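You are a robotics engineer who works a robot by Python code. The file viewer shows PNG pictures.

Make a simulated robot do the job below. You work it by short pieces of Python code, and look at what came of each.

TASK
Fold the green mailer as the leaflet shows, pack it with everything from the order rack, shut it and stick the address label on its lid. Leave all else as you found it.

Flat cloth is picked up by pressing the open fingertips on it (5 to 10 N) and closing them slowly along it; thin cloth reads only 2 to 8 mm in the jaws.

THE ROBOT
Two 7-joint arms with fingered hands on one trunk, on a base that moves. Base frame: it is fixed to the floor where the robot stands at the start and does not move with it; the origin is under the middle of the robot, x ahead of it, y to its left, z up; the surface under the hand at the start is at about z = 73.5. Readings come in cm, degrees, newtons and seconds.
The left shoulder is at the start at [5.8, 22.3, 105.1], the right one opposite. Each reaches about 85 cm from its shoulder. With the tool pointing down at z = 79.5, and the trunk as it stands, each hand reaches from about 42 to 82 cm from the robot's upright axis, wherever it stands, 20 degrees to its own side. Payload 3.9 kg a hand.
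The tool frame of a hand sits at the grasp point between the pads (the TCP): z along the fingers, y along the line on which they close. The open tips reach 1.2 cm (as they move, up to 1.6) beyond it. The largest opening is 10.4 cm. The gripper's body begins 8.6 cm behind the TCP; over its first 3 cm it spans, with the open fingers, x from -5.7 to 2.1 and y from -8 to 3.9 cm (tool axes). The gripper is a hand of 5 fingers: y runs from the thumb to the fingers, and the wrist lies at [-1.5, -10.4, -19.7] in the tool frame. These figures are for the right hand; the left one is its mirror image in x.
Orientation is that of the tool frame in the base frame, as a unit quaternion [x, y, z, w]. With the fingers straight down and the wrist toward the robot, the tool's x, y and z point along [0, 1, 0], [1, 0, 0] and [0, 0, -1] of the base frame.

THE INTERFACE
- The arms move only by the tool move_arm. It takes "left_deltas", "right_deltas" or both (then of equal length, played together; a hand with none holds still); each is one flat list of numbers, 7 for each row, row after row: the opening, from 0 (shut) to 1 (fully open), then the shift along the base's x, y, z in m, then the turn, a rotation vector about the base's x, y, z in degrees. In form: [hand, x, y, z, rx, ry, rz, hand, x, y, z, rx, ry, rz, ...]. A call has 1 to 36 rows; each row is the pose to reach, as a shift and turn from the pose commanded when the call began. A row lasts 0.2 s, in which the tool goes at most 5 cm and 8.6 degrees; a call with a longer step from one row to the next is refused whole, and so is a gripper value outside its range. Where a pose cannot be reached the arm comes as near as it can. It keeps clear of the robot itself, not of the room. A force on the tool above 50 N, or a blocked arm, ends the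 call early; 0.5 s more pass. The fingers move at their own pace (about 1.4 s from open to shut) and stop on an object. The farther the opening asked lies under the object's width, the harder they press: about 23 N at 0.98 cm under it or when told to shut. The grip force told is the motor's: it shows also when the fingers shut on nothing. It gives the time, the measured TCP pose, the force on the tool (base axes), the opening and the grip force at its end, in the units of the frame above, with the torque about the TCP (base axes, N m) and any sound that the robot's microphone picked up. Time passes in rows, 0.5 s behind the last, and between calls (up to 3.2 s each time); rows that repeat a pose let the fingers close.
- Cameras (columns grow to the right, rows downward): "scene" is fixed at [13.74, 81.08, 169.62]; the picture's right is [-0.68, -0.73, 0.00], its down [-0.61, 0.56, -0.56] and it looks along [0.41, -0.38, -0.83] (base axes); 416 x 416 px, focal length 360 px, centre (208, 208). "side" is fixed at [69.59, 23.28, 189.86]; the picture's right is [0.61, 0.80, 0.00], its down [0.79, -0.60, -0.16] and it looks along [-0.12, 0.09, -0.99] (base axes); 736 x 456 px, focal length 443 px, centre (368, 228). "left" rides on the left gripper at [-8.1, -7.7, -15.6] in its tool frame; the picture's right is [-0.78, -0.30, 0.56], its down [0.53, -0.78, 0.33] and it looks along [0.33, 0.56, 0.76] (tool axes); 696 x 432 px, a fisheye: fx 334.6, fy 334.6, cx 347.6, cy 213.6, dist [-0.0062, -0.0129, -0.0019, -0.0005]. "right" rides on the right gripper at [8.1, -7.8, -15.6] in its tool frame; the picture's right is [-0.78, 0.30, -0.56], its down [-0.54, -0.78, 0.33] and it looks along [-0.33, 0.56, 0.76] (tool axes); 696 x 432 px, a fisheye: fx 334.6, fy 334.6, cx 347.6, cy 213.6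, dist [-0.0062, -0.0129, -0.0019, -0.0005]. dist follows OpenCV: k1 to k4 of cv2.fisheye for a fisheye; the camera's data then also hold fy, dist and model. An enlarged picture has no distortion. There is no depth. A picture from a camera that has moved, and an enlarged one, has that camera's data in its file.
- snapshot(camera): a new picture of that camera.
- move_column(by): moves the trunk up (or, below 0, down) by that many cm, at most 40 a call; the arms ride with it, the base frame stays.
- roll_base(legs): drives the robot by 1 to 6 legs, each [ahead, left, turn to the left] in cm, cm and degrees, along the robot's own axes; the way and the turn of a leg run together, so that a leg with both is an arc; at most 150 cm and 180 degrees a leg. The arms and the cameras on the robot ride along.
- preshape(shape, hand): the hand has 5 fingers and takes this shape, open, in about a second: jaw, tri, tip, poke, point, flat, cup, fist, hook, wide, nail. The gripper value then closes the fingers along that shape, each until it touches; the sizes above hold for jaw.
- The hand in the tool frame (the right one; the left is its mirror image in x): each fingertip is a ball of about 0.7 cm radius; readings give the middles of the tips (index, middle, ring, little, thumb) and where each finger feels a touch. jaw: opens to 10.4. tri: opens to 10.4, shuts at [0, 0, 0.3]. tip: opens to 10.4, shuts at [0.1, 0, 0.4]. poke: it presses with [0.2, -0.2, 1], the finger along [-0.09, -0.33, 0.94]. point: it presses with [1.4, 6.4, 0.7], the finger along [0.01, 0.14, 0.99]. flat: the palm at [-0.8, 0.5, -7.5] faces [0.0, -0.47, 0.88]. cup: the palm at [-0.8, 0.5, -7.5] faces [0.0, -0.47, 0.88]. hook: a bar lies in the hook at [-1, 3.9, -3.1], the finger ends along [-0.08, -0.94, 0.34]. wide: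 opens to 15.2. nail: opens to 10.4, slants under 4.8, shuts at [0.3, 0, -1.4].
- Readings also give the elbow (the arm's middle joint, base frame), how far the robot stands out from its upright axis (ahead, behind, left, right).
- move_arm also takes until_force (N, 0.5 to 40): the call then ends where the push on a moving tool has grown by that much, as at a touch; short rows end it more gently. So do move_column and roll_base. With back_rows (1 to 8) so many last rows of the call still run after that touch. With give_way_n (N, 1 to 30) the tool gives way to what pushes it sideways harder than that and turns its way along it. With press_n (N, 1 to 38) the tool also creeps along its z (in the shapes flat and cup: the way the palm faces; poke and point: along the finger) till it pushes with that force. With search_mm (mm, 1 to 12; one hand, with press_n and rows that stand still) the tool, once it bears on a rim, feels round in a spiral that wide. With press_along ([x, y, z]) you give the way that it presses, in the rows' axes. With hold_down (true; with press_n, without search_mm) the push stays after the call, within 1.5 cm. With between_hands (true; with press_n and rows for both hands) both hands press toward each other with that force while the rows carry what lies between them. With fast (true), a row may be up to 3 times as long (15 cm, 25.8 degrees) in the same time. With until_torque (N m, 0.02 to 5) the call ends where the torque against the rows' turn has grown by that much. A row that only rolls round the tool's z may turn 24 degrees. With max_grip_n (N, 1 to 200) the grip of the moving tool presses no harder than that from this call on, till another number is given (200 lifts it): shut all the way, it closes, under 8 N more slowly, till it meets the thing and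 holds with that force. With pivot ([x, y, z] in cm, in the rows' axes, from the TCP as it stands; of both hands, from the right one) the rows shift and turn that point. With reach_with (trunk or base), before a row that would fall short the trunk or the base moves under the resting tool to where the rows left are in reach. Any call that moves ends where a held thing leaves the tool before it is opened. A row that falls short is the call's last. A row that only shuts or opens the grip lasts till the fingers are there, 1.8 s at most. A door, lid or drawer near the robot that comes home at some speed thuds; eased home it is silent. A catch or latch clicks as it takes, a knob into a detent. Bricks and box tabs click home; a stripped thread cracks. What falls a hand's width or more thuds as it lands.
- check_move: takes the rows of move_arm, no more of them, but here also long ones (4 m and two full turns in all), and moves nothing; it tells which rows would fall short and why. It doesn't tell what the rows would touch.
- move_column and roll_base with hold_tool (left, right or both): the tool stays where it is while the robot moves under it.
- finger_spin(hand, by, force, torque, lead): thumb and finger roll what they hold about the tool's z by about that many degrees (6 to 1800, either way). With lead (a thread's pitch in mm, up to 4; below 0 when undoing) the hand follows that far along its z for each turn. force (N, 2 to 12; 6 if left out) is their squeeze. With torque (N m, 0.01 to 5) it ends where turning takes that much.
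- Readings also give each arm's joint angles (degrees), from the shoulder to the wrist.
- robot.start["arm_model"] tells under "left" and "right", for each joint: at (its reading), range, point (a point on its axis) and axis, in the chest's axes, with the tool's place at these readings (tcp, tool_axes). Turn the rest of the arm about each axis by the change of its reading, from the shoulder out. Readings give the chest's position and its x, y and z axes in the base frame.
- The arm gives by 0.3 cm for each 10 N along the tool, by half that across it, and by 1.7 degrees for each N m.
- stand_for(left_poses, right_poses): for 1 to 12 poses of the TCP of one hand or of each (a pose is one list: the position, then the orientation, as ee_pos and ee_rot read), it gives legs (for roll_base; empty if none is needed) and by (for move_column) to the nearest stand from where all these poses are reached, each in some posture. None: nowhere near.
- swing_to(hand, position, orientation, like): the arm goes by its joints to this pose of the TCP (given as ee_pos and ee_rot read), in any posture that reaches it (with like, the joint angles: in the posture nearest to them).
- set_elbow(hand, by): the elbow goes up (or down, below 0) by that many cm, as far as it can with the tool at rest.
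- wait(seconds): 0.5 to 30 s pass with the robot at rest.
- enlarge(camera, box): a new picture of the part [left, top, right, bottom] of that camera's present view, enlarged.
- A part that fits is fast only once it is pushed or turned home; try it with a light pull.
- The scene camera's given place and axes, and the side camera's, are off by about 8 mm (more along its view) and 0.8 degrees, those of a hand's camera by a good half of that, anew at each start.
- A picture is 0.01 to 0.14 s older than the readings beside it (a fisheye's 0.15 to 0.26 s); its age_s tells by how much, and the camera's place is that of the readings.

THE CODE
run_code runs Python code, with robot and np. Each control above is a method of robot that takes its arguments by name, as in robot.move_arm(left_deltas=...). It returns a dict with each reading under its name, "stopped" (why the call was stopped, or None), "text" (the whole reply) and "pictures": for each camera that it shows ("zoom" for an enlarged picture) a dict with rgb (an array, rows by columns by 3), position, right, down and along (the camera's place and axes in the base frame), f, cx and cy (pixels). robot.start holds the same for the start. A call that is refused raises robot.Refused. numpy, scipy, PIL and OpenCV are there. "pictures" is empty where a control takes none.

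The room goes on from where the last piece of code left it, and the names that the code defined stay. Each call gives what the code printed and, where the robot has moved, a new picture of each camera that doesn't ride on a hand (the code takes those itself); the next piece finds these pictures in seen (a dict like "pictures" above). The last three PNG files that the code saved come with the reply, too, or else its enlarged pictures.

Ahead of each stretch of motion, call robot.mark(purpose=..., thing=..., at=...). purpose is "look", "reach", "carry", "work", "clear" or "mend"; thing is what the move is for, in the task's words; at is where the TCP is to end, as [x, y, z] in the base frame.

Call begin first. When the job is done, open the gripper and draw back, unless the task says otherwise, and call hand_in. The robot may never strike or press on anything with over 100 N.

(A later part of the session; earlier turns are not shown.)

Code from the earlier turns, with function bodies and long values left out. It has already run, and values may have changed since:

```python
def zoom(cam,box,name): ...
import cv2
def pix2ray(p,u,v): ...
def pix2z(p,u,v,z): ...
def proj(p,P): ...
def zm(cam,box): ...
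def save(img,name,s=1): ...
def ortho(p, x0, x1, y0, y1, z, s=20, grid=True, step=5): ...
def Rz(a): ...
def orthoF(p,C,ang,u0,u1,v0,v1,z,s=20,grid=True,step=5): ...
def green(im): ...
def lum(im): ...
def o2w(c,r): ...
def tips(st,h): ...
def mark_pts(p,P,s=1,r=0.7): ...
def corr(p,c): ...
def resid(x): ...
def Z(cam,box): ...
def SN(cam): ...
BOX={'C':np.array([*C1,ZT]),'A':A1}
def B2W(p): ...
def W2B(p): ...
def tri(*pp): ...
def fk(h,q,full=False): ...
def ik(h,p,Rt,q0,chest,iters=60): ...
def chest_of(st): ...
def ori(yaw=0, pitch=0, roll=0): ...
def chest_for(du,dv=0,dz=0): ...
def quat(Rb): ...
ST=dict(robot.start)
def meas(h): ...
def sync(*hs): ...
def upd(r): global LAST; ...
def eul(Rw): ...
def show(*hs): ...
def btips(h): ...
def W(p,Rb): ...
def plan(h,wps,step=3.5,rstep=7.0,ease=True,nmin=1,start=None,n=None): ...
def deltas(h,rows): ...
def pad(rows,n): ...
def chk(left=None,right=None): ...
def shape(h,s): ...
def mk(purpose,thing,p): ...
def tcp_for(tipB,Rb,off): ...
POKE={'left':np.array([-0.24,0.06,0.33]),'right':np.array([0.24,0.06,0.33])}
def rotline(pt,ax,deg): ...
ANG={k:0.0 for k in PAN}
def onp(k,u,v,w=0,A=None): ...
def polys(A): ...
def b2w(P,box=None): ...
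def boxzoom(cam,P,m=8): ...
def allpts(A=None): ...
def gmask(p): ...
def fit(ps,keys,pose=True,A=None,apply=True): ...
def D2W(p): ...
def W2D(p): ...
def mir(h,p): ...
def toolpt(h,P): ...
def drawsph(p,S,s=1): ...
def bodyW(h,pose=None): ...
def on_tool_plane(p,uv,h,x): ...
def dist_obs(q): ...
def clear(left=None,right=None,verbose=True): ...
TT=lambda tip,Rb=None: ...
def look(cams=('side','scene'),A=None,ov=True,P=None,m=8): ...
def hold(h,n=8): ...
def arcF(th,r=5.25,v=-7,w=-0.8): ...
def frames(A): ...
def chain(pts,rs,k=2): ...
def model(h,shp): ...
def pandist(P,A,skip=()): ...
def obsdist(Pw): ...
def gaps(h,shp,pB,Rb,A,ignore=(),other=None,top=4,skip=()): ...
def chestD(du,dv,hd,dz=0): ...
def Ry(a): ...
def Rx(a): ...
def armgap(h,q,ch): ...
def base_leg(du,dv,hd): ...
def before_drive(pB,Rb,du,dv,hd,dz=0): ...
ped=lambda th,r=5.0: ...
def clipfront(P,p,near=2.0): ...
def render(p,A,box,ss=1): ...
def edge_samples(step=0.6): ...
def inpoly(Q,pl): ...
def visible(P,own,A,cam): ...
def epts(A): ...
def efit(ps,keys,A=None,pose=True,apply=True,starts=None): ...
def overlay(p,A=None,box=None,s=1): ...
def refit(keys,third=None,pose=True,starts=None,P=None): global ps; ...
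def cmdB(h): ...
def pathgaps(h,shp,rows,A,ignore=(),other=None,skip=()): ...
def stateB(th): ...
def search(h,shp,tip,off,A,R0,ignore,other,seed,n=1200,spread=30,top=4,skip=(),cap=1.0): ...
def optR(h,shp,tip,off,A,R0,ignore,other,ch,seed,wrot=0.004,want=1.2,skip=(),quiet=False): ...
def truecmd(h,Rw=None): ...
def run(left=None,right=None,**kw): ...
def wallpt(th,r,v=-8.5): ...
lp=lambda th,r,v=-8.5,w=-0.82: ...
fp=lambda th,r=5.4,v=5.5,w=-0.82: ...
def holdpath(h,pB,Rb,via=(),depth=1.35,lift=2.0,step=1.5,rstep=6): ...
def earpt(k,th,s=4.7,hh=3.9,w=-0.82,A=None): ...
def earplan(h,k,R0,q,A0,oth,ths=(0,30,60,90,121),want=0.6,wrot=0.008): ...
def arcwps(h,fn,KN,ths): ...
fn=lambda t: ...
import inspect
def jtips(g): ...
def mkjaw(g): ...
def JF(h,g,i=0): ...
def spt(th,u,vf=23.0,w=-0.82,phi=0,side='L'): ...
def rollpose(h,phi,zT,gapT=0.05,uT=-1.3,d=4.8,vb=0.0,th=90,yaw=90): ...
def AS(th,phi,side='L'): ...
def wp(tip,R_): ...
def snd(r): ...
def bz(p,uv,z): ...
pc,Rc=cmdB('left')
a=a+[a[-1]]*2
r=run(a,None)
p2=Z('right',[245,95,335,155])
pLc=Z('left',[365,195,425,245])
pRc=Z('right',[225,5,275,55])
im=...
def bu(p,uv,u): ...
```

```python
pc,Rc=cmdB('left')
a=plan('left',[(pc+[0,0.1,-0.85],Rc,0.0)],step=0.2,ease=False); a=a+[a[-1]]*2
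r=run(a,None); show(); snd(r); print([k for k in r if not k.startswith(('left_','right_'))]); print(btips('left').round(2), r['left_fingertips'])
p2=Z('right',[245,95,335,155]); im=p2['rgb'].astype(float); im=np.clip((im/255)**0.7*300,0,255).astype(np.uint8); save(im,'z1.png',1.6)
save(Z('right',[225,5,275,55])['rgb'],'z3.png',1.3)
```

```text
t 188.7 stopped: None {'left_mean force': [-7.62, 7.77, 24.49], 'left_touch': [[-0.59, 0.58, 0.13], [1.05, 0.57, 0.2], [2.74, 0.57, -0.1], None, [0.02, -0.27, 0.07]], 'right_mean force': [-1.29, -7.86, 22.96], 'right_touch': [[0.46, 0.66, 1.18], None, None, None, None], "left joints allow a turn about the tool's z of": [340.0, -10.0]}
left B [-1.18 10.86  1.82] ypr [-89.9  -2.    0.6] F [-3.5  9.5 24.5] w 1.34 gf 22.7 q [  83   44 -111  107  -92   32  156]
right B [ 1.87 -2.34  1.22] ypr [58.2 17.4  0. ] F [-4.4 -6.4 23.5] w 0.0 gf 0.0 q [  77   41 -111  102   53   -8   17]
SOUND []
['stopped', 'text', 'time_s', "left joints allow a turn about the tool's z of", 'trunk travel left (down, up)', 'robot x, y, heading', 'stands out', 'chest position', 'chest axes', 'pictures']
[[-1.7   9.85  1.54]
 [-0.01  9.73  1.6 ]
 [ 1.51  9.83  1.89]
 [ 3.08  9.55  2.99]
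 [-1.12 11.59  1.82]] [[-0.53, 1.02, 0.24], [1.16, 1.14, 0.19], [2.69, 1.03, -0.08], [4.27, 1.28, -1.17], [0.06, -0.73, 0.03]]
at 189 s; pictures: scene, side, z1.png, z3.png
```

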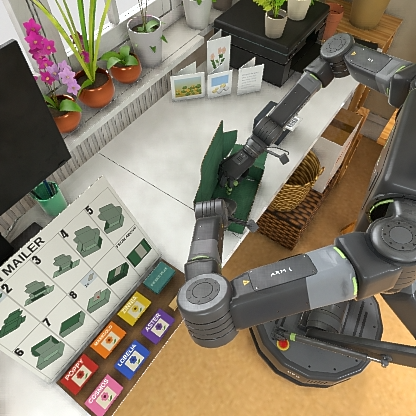

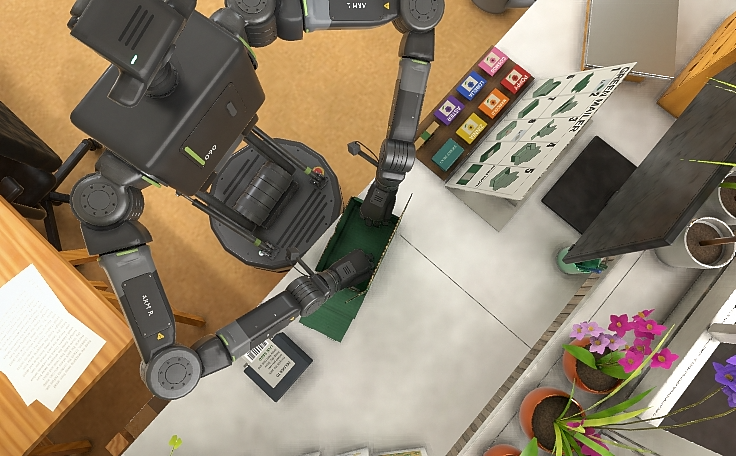

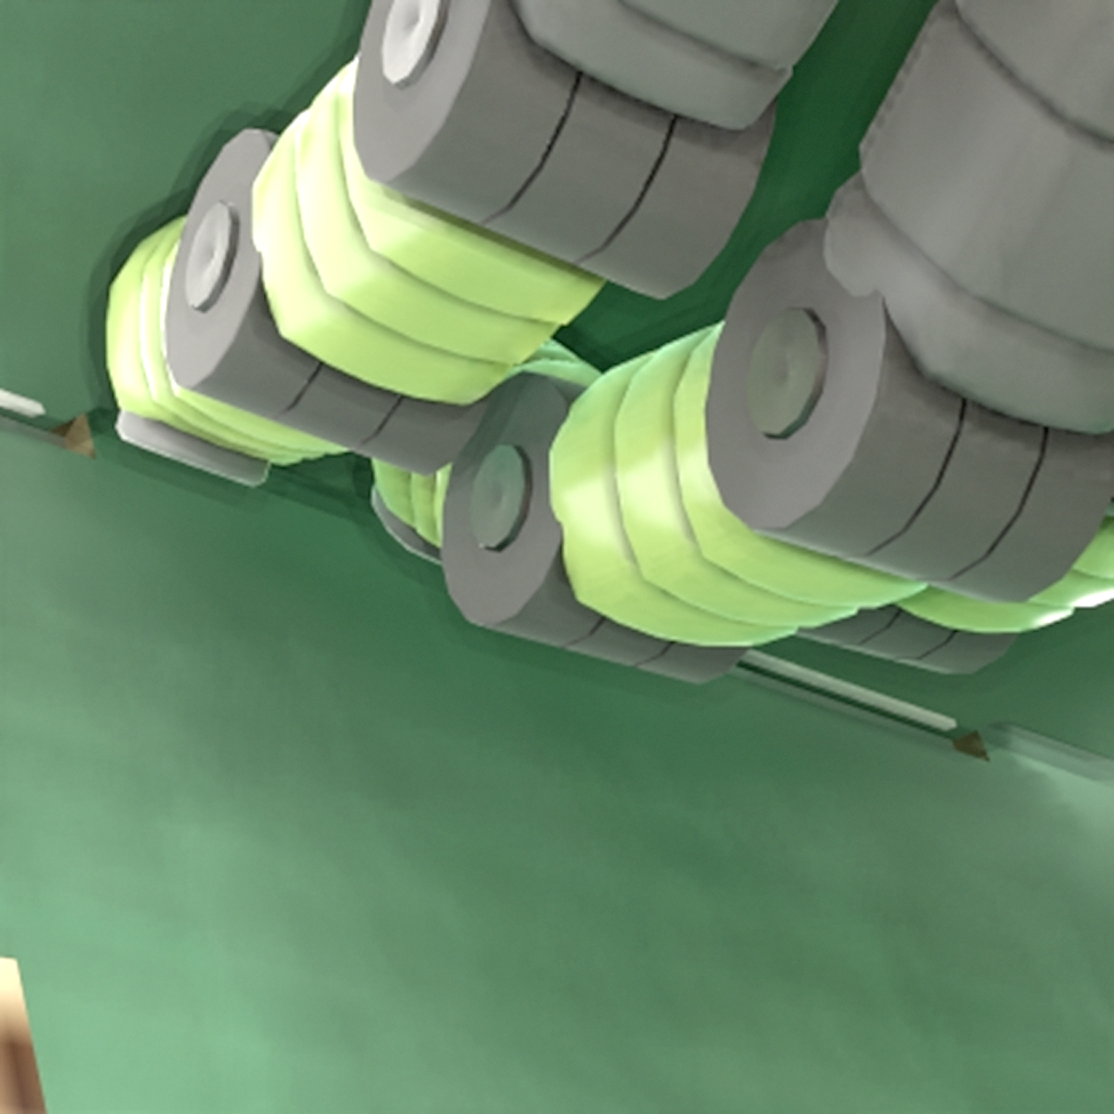

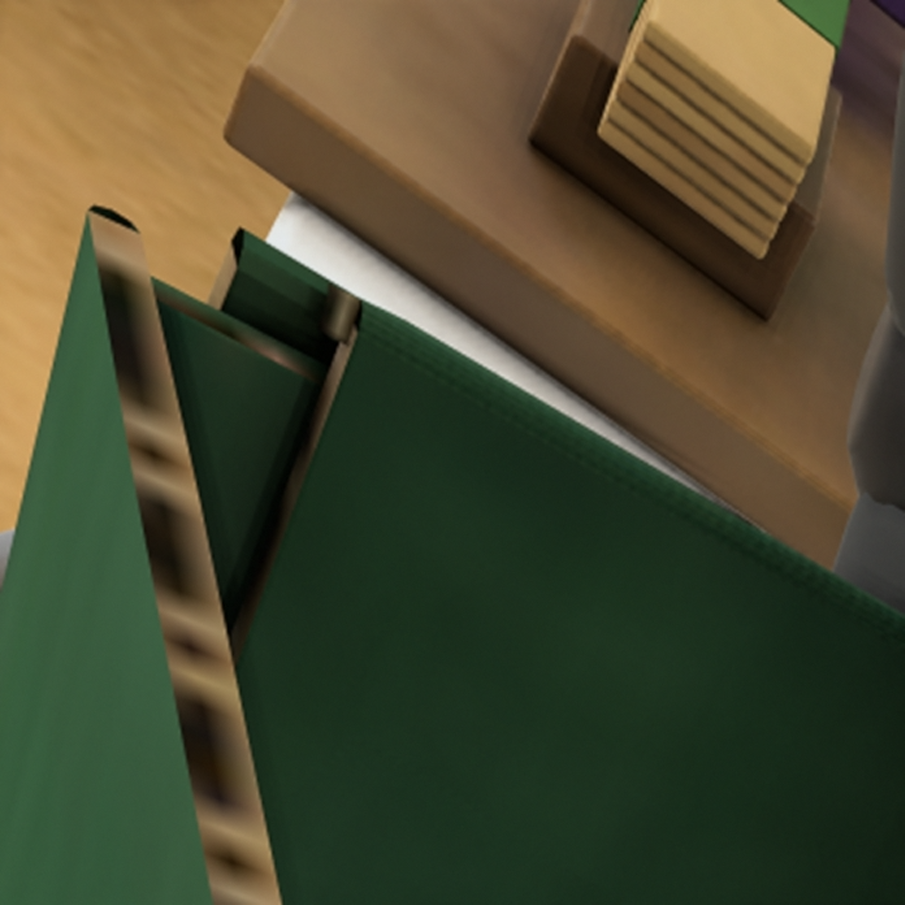

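```python
pc,Rc=cmdB('left'); print(pc)
a=plan('left',[(pc+[0,0.05,0.55],Rc,0.07),(pc+[0,0.05,0.8],Rc,0.115)],n=4,ease=False); a=a+[a[-1]]*2
r=run(a,None); show(); snd(r); print([k for k in r if not k.startswith(('left_','right_'))]); print(btips('left').round(2), r['left_fingertips'])
p2=Z('right',[245,95,335,155]); im=p2['rgb'].astype(float); im=np.clip((im/255)**0.7*300,0,255).astype(np.uint8); save(im,'z1.png',1.6)
save(Z('right',[225,5,275,55])['rgb'],'z3.png',1.3)
```

```text
[-1.41747192 10.86269669  0.85380493]
t 190.4 stopped: None {'left_mean force': [-0.77, 1.44, 1.49], 'left_touch': [[-0.57, 0.57, 0.42], None, [2.66, 0.45, 0.18], None, [-0.03, -0.38, 0.21]], 'right_mean force': [-3.48, -7.36, 23.41], 'right_touch': [[0.36, 0.69, 1.12], None, None, [-5.3, 2.05, -4.32], None], "left joints allow a turn about the tool's z of": [340.0, -10.0]}
left B [-1.21 10.92  1.72] ypr [-89.9  -2.3   0.3] F [0.3 1.  1. ] w 1.22 gf 2.0 q [  83   44 -111  108  -93   33  156]
right B [ 1.88 -2.33  1.21] ypr [58.3 17.5  0.1] F [-5.8 -5.6 22.6] w 0.0 gf 0.1 q [  77   41 -111  102   52   -8   18]
SOUND []
['stopped', 'text', 'time_s', "left joints allow a turn about the tool's z of", 'trunk travel left (down, up)', 'robot x, y, heading', 'stands out', 'chest position', 'chest axes', 'pictures']
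[[-1.82  9.79  1.31]
 [-0.08  9.6   1.39]
 [ 1.53  9.84  1.7 ]
 [ 3.06  9.66  2.9 ]
 [-1.33 11.96  1.57]] [[-0.61, 1.14, 0.36], [1.13, 1.34, 0.28], [2.74, 1.09, -0.01], [4.28, 1.22, -1.21], [-0.12, -1.03, 0.19]]
at 190 s; pictures: scene, side, z1.png, z3.png
```

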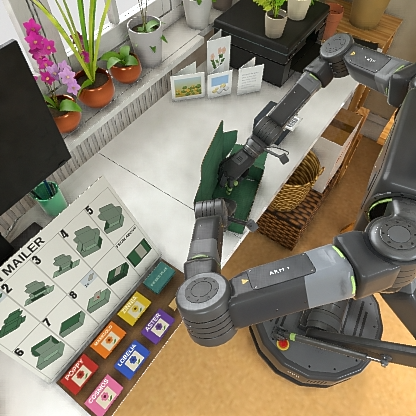

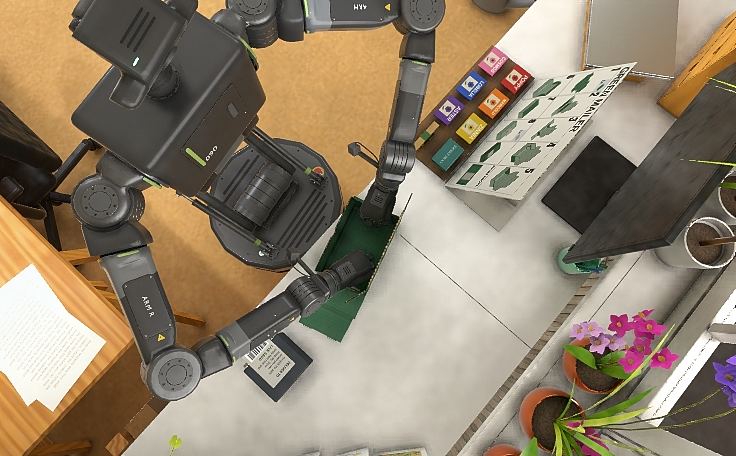

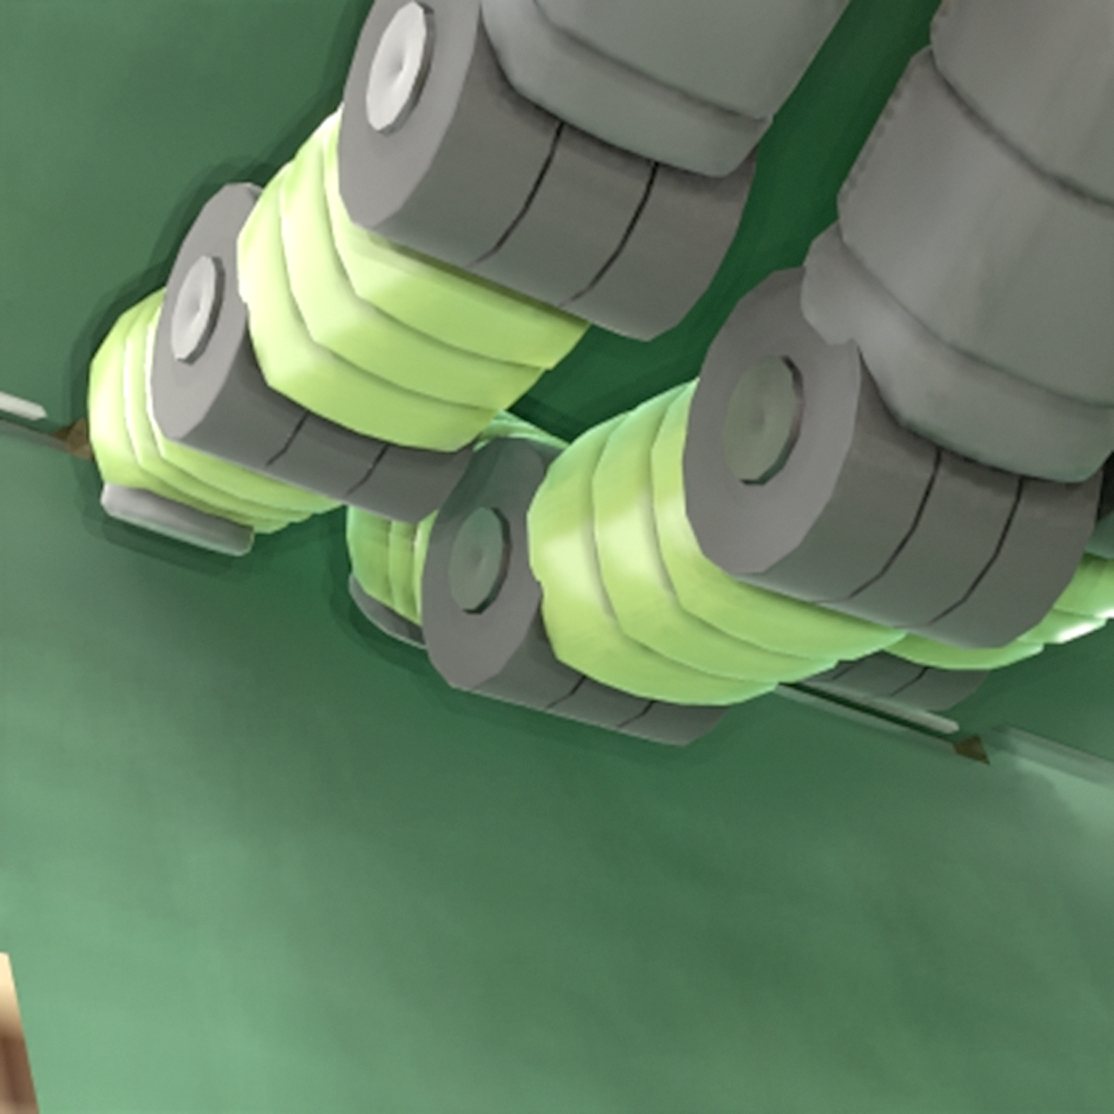

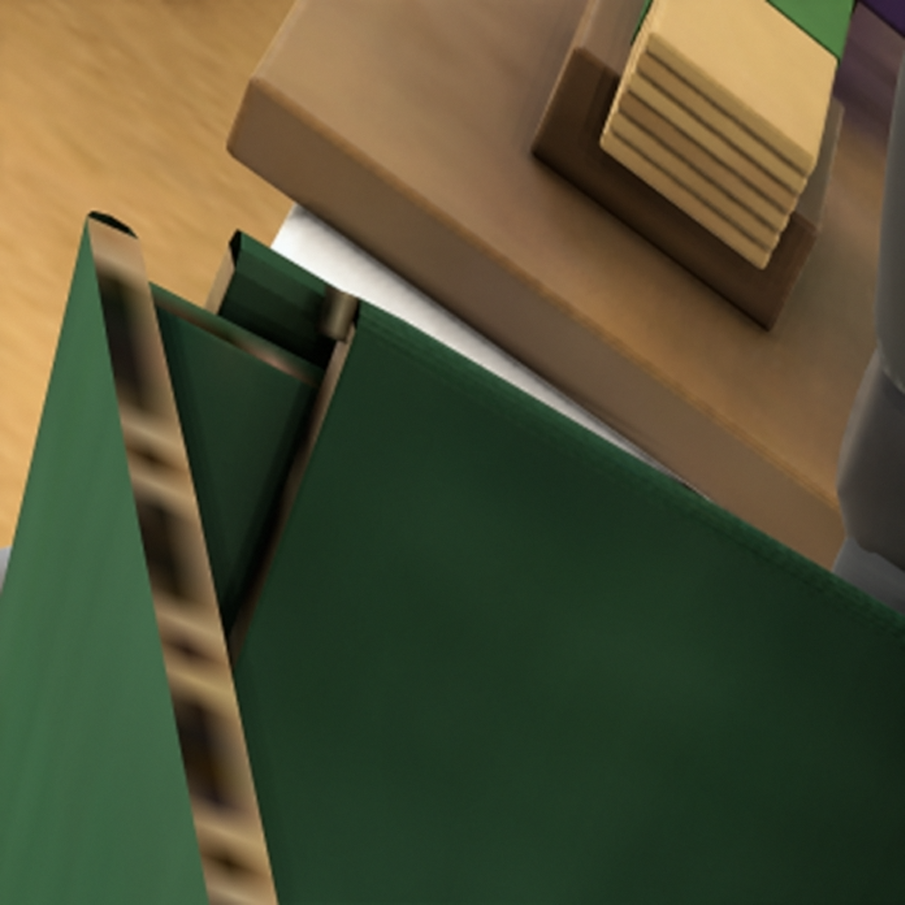

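```python
pc,Rc=cmdB('left')
a=plan('left',[(pc+[0,-0.05,0.5],Rc,0.2)],n=3,ease=False); a=a+[a[-1]]*1
r=run(a,None); show(); snd(r); print([k for k in r if not k.startswith(('left_','right_'))]); print(btips('left').round(2), r['left_fingertips'])
p2=Z('right',[245,95,335,155]); im=p2['rgb'].astype(float); im=np.clip((im/255)**0.7*300,0,255).astype(np.uint8); save(im,'z1.png',1.6)
save(Z('right',[225,5,275,55])['rgb'],'z3.png',1.3)
```

```text
t 192.6 stopped: None {'left_touch': [[-0.59, 0.96, 0.43], None, None, None, None], 'right_touch': [[0.34, 0.72, 1.09], None, None, None, None], "left joints allow a turn about the tool's z of": [340.0, -10.0]}
left B [-1.2  10.85  2.23] ypr [-89.9  -2.3   0.3] F [-0.4 -0.8  0.8] w 1.96 gf 0.1 q [  84   45 -110  108  -93   33  157]
right B [ 1.88 -2.33  1.21] ypr [58.3 17.5  0.2] F [-5.5 -4.9 23.4] w 0.0 gf 0.1 q [  77   41 -111  102   52   -8   18]
SOUND []
['stopped', 'text', 'time_s', "left joints allow a turn about the tool's z of", 'trunk travel left (down, up)', 'robot x, y, heading', 'stands out', 'chest position', 'chest axes', 'pictures']
[[-1.72  9.27  1.86]
 [-0.14  9.14  1.95]
 [ 1.55  9.27  2.12]
 [ 3.12  9.23  3.34]
 [-1.14 12.29  2.03]] [[-0.52, 1.59, 0.3], [1.06, 1.72, 0.22], [2.75, 1.59, 0.06], [4.33, 1.58, -1.15], [0.07, -1.43, 0.26]]
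at 193 s; pictures: scene, side, z1.png, z3.png
```

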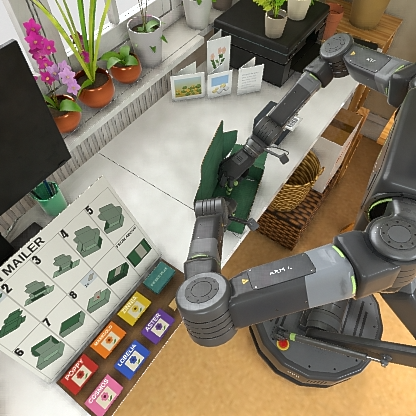

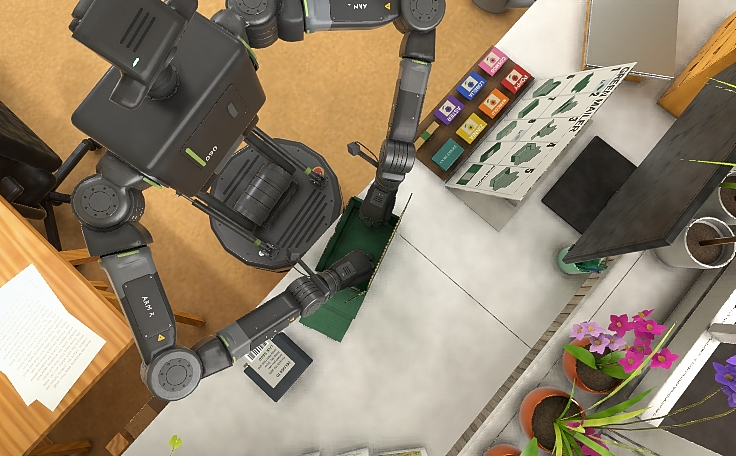

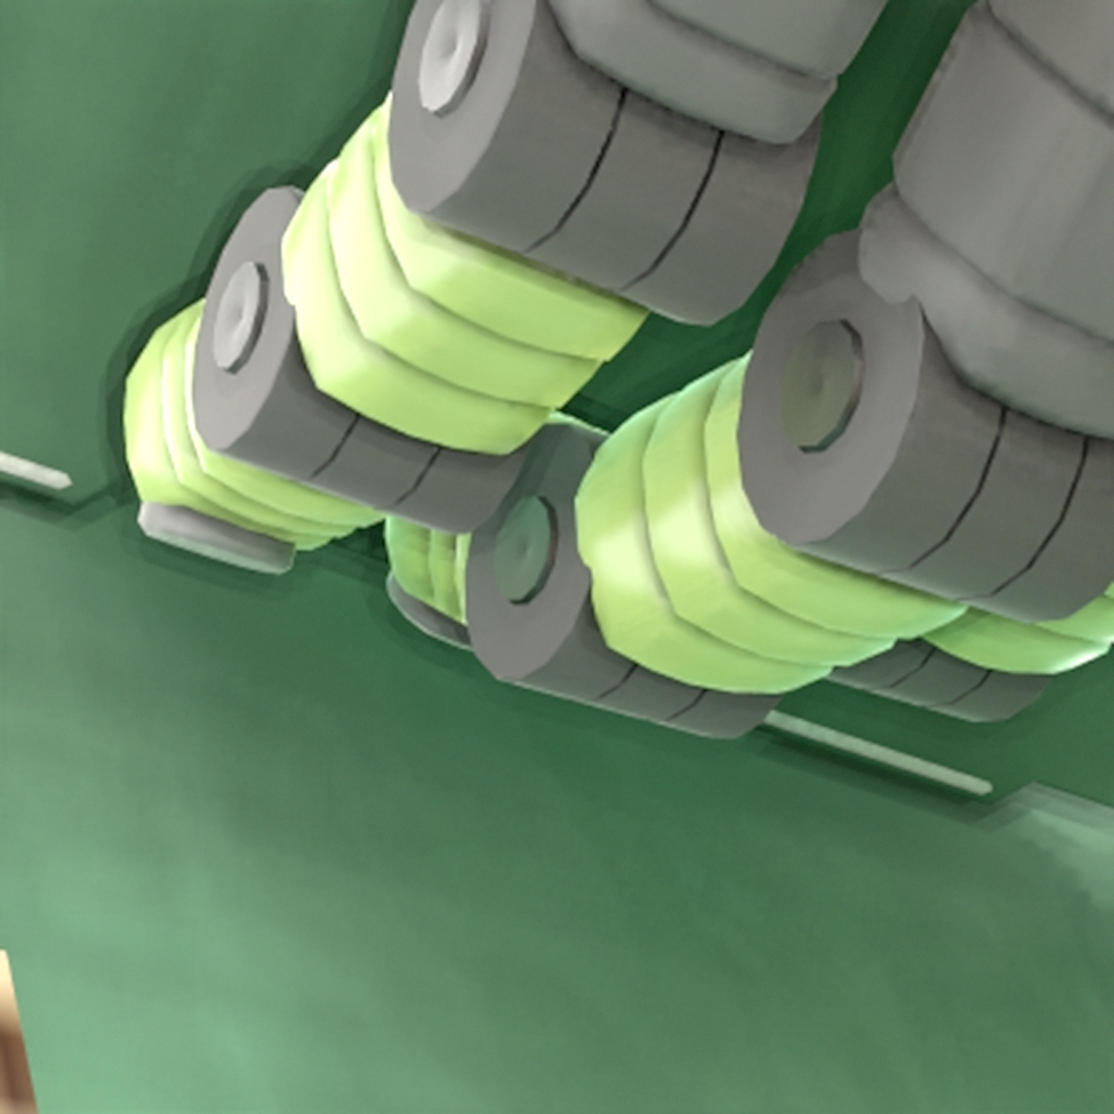

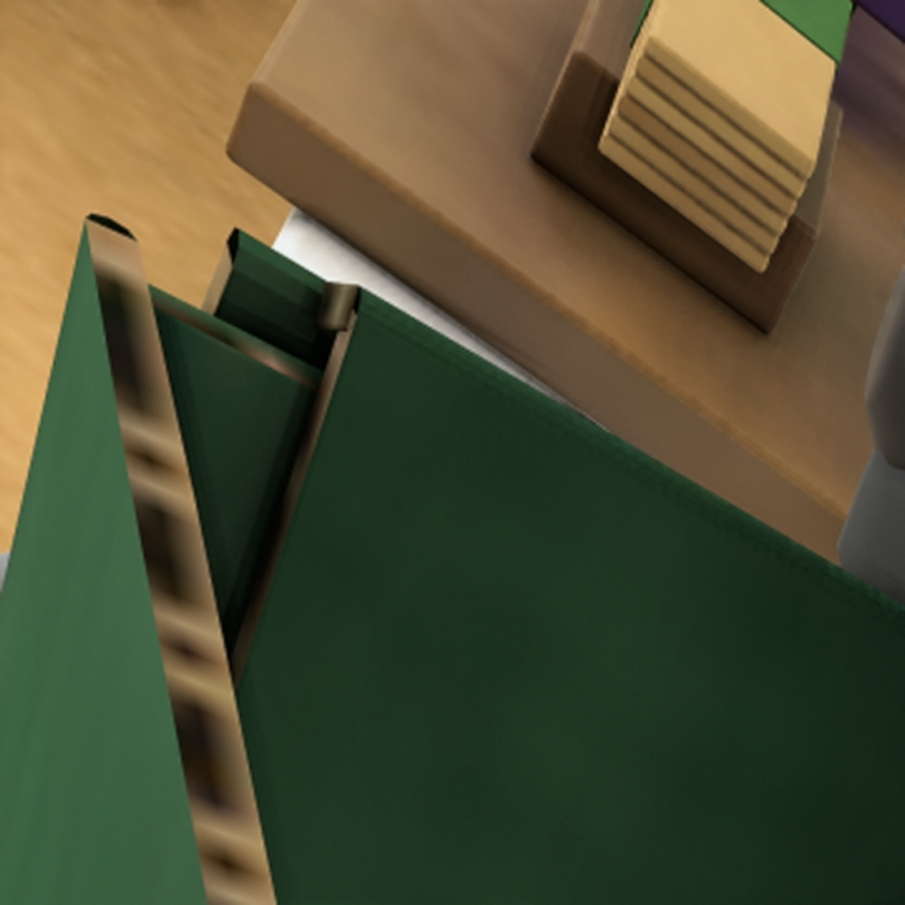

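```python
def gam(p,g=0.6,k=300): return np.clip((p['rgb'].astype(float)/255)**g*k,0,255).astype(np.uint8)
def ortho(p,u0,u1,v0,v1,z,s=100):
    U,V=np.meshgrid(np.arange(u1,u0,-1/s),np.arange(v1,v0,-1/s),indexing='ij'); P=b2w(np.stack([U.ravel(),V.ravel(),np.full(U.size,z)],1)); uv=proj(p,P).reshape(*U.shape,2).astype(np.float32)-0.5
    im=cv2.remap(gam(p),uv[...,0],uv[...,1],cv2.INTER_CUBIC)
    for v in np.arange(np.ceil(v0*2)/2,v1,0.5):
        x=int((v1-v)*s); cv2.line(im,(x,0),(x,14),(255,0,0),1); cv2.putText(im,'%.1f'%v,(x-18,28),0,0.4,(255,0,0),1)
    for u in np.arange(np.ceil(u0),u1,1):
        y=int((u1-u)*s); cv2.line(im,(0,y),(14,y),(255,0,0),1); cv2.putText(im,'%.0f'%u,(16,y+4),0,0.4,(255,0,0),1)
    return im
pA=Z('right',[355,365,475,432]); save(ortho(pA,0,7.5,-12.5,-8,0.2,110),'z1.png',1)
pB_=Z('right',[270,395,360,432]); save(ortho(pB_,-7,0,-12.5,-8,0.2,110),'z2.png',1)
save(SN('right')['rgb'],'z3.png',1.4)
```

```text
at 193 s; pictures: z1.png, z2.png, z3.png
```

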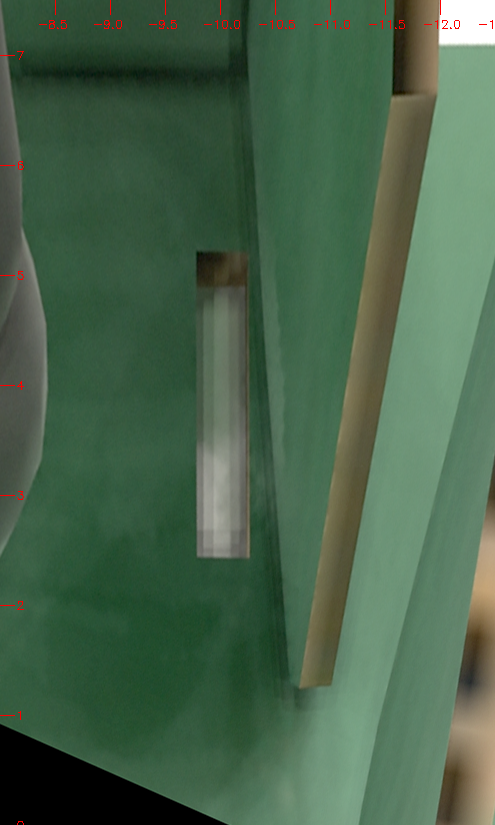

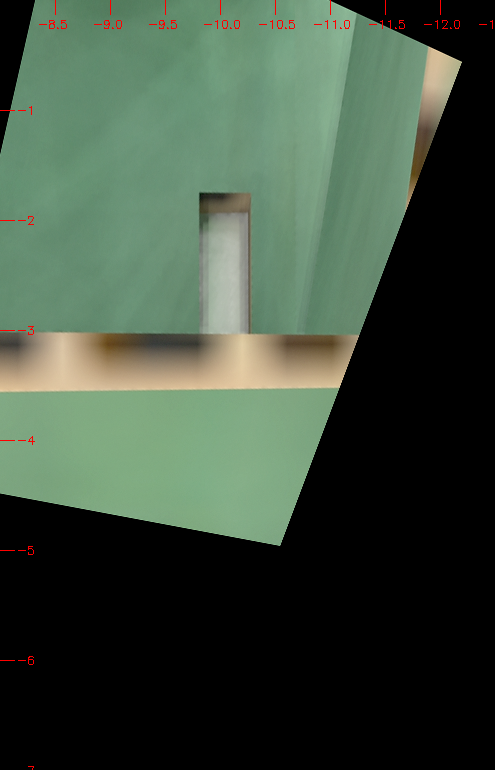

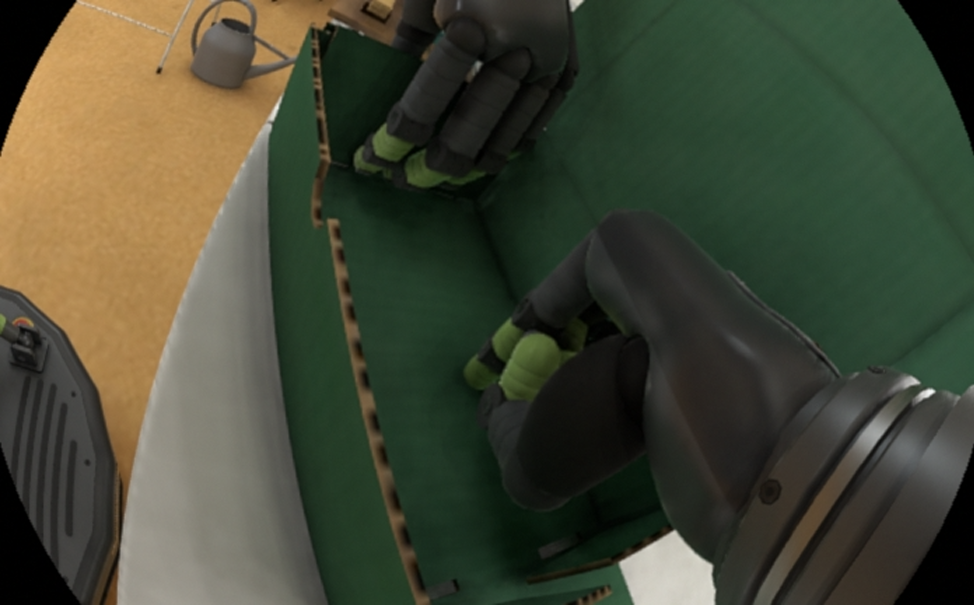

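```python
ANG.update(sideL=89,spineL=69,innerL=112,earFL=90,earBL=90,front=83,back=90)
ch=chest_of(ST); qR=np.array(ST['right_joint angles'])
pl,Rl=cmdB('left'); othL=('left',mkjaw(0.11),pl,Rl)
for u in (-5.3,-4.8):
  for R0 in (ori(20,35,0),ori(35,30,15),ori(10,25,0),ori(45,40,20)):
    Rb,pB,q=optR('right','poke',np.array([u,10.25,7.65]),POKE['right'],ANG,R0,('i6','i5'),othL,ch,qR,want=1.2,wrot=0.006)
```

```text
ypr [ 13.  57. -13.] rot 26.0 [(1.24, 'innerL', 'i4'), (1.24, 'spineL', 'i4'), (1.45, 'sideL', 'i4')] [0, 13, -63, 112, -83, -43, 68] 0.0 (14.9, 'desk')
  ypr [ 16.  56. -16.] rot 44.0 [(1.23, 'innerL', 'i4'), (1.23, 'spineL', 'i4'), (1.43, 'sideL', 'i4')] [-4, 13, -59, 114, -81, -35, 62] 0.0 (14.6, 'desk')
  ypr [  9.  56. -14.] rot 34.0 [(1.26, 'innerL', 'i4'), (1.26, 'spineL', 'i4'), (1.44, 'sideL', 'i4')] [15, 15, -80, 111, -76, -65, 69] 0.0 (13.6, 'desk')
  ypr [19. 63. -9.] rot 46.0 [(1.17, 'innerL', 'i4'), (1.17, 'spineL', 'i4'), (1.32, 'front', 't4')] [-29, -15, -25, 109, -59, 19, 25] 0.0 (12.3, 'desk')
  ypr [ 15.  57. -19.] rot 29.0 [(0.98, 'front', 't4'), (1.16, 'earFL', 't4'), (1.18, 'innerL', 'i4')] [3, 14, -65, 112, -81, -43, 62] 0.0 (14.3, 'desk')
  ypr [ 17.  58. -16.] rot 45.0 [(0.97, 'front', 't4'), (1.18, 'earFL', 't4'), (1.19, 'innerL', 'i4')] [-5, 12, -56, 112, -87, -30, 67] 0.0 (13.6, 'desk')
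  ypr [ 11.  56. -23.] rot 38.0 [(0.99, 'front', 't4'), (1.13, 'earFL', 't4'), (1.18, 'innerL', 'i4')] [19, 16, -83, 111, -72, -65, 61] 0.0 (12.0, 'desk')
  ypr [ 18.  59. -17.] rot 49.0 [(0.91, 'front', 't4'), (1.16, 'innerL', 'i4'), (1.16, 'spineL', 'i4')] [-28, -13, -28, 112, -70, 11, 28] 0.0 (13.1, 'desk')
at 193 s; pictures: none, as the robot has not moved
```

```python
for R_ in ((14,45,-12),(20,45,-15),(10,40,-15),(14,52,-14)):
    Rb=ori(*R_); pB=tcp_for(np.array([-5.3,10.25,7.65]),Rb,POKE['right']); q,ep,er,_=ik('right',*W(pB,Rb),qR,ch,100)
    print(R_,gaps('right','poke',pB,Rb,ANG,('i6','i5','i4'),othL,5),q.round(),round(ep,1))
Rs=ori(15,46,-13); psp=tcp_for(np.array([-5.3,10.25,7.7]),Rs,POKE['right'])
pr=W2B(meas('right')[0]); Rr=cmdB('right')[1]
ra=plan('right',[(pr+[-0.5,0,0.8],Rr),((0,-1.5,4.5),ori(52,19,0)),((-2.2,0,8.5),ori(40,26,-3)),((-5.2,4.5,10.2),ori(25,38,-9)),(psp+[-0.6,-1.2,1.8],Rs),(psp+[0,0,0.5],Rs)],step=2.2,rstep=6.5)
print(len(ra),pathgaps('right','poke',ra[2:-1],ANG,other=othL)); clear(None,ra); print(chk(None,ra)[:300])
```

```text
(14, 45, -12) [(1.58, 'other', 'm2'), (1.9, 'front', 't4'), (2.06, 'earFL', 't4'), (2.44, 'sideL', 't4'), (2.47, 'innerL', 'i3')] [  2.  11. -64. 118. -61. -51.  48.] 0.0
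(20, 45, -15) [(1.56, 'other', 'r2'), (1.86, 'front', 't4'), (2.08, 'earFL', 't4'), (2.41, 'innerL', 'i3'), (2.41, 'spineL', 'i3')] [  3.  14. -63. 119. -55. -46.  42.] 0.0
(10, 40, -15) [(1.36, 'other', 'm2'), (2.03, 'front', 't4'), (2.2, 'earFL', 't4'), (2.46, 'sideL', 't4'), (2.54, 'innerL', 'i3')] [  8.   8. -69. 117. -58. -66.  44.] 0.0
(14, 52, -14) [(1.64, 'front', 't4'), (1.79, 'earFL', 't4'), (2.06, 'other', 'm2'), (2.29, 'sideL', 't4'), (2.33, 'innerL', 'i3')] [ -4.  10. -59. 115. -75. -40.  55.] 0.0
12 [(1.1, 'other', 'i6', 7), (1.39, 'innerL', 'i6', 8), (1.39, 'spineL', 'i6', 8), (1.83, 'sideL', 'i6', 8), (1.97, 'earFL', 'i6', 8)]
left end q [ 74.  46. -98. 108. -96.  41. 155.] elbow D [-30.  42.  32.] ikerr 0.0
right end q [ 14.  16. -74. 119. -59. -61.  55.] elbow D [-36. -34.   8.] ikerr 0.0
near: {} arms (5.2, 11, 8, 5)
check: every row is in reach
right fingertips at the last pose, as now bent (base frame): [[47.8, 35.9, 81.8], [45.0, 32.8, 85.1], [45.4, 31.2, 85.7], [45.7, 29.8, 86.4], [44.4, 34.1, 84.3]]
every row is in reach
right fingertips at the last pose, as now bent (base frame): [[47.8, 35.9, 81.8], [45.0, 32.8, 85.1], [45.4, 31.2, 85.7], [45.7, 29.8, 86.4], [44.4, 34.1, 84.3]]
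at 193 s; pictures: scene, side
```

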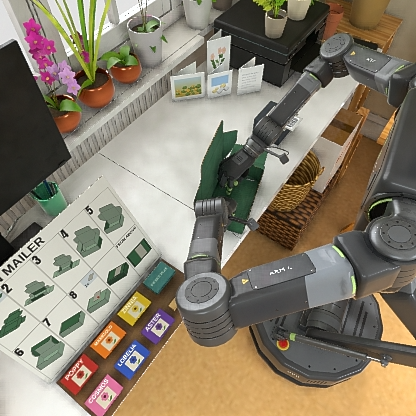

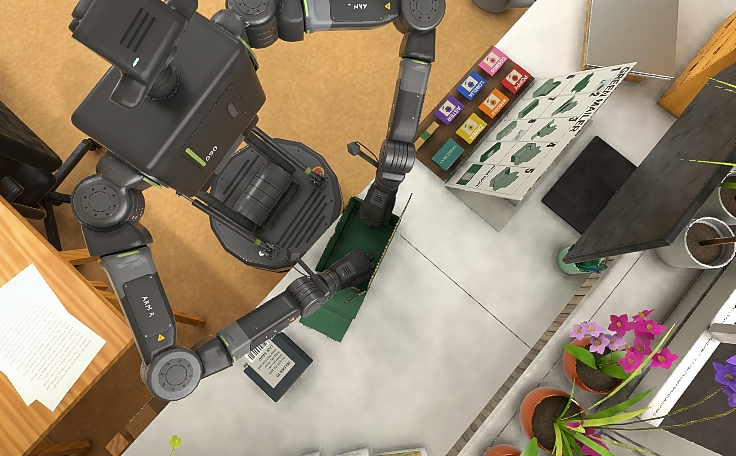

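```python
pc,Rc=cmdB('left')
a=plan('left',[(pc+[0,0.05,-0.2],Rc,0.09)],n=2,ease=False); a=a+[a[-1]]*2
mk('work','lock the left inner panel in its slots',pc)
r=run(a,None); show(); snd(r); print(btips('left').round(2), r['left_fingertips'])
save(gam(Z('right',[245,95,335,155]),0.7),'z1.png',1.6)
```

```text
t 193.8 stopped: None {'left_mean force': [-0.23, 2.58, 0.49], 'left_touch': [[-0.59, 0.86, 0.32], [1.09, 0.8, 0.27], [2.72, 0.72, -0.03], None, [0.04, -0.18, 0.09]], 'right_mean force': [-3.29, -7.93, 23.56], 'right_touch': [[0.37, 0.72, 1.15], None, None, None, None], "left joints allow a turn about the tool's z of": [340.0, -10.0]}
left B [-1.51 11.23  1.92] ypr [-89.9  -2.3   0.2] F [1.8 2.7 1.3] w 1.4 gf 14.8 q [  83   45 -110  108  -93   33  156]
right B [ 1.88 -2.33  1.21] ypr [58.3 17.5  0.2] F [-7.  -6.  24.1] w 0.0 gf 0.1 q [  77   41 -111  102   52   -8   18]
SOUND []
[[-2.07 10.01  1.61]
 [-0.37  9.86  1.59]
 [ 1.19  9.85  1.82]
 [ 2.82  9.83  3.04]
 [-1.53 11.99  1.88]] [[-0.57, 1.23, 0.26], [1.13, 1.38, 0.28], [2.69, 1.39, 0.05], [4.33, 1.36, -1.16], [-0.02, -0.76, 0.07]]
at 194 s; pictures: scene, side, z1.png
```

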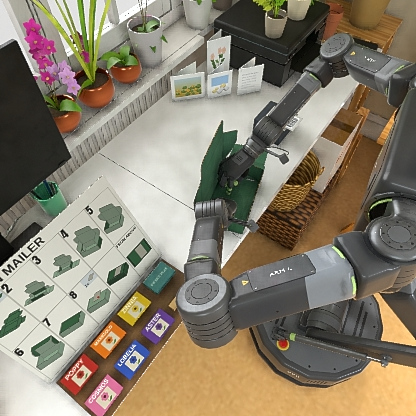

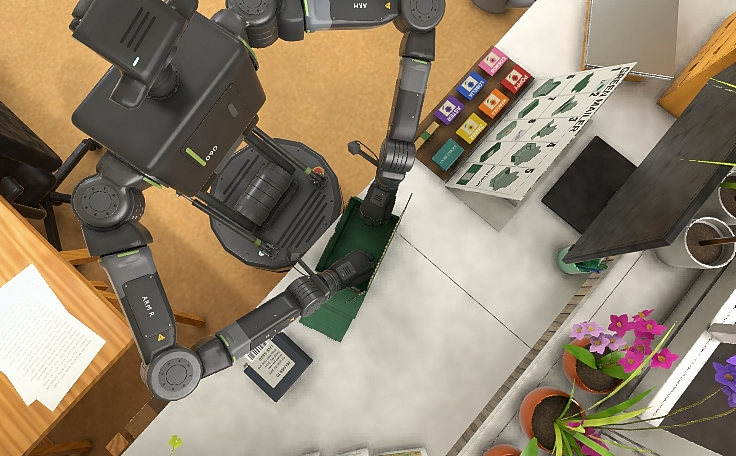

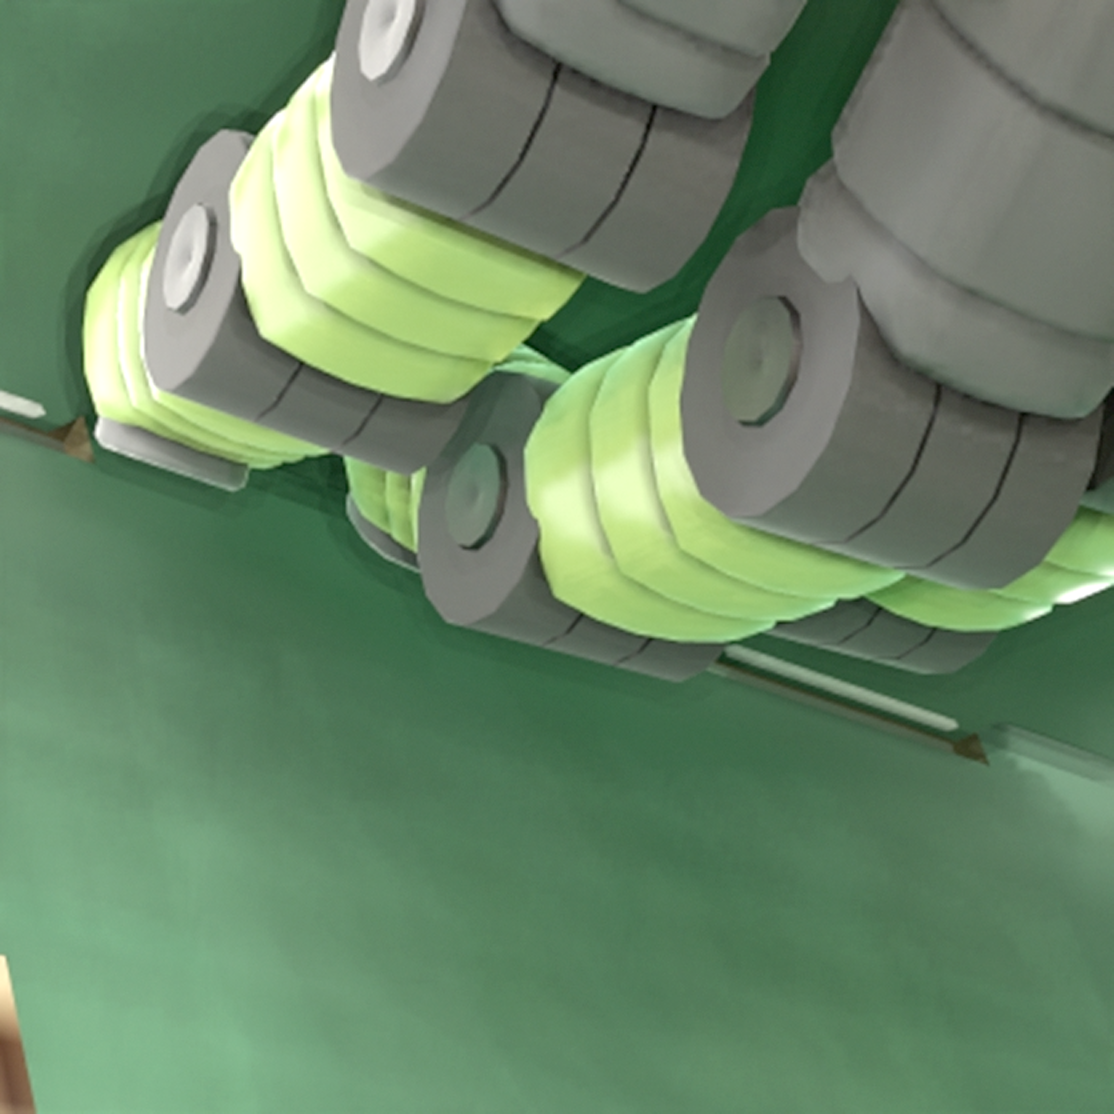

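```python
mk('reach','top of the left side wall',psp)
r=run(None,ra); show(); snd(r); print(btips('right').round(2)[0])
save(gam(Z('left',[340,150,480,290]),0.8,280),'z1.png',1.3); save(gam(Z('side',[345,180,415,250]),0.8,280),'z2.png',1.3); save(SN('right')['rgb'],'z3.png',1.4)
```

```text
t 197.5 stopped: None {'left_touch': [[-0.61, 0.77, 0.4], [1.11, 0.73, 0.31], [2.73, 0.73, 0.03], None, [0.02, -0.15, 0.11]], "right joints allow a turn about the tool's z of": [40.0, -240.0]}
left B [-1.26 11.05  1.96] ypr [-89.9  -2.2   0.2] F [ 0.9 -0.2  3.3] w 1.28 gf 7.1 q [  83   45 -110  108  -93   33  157]
right B [-5.52 10.17  8.17] ypr [ 15.2  45.7 -12.9] F [ 0.3 -0.4  0.6] w 0.0 gf 0.1 q [ 16  16 -77 119 -58 -64  56]
SOUND []
[-5.29 10.36  8.01]
at 197 s; pictures: scene, side, z1.png, z2.png, z3.png
```

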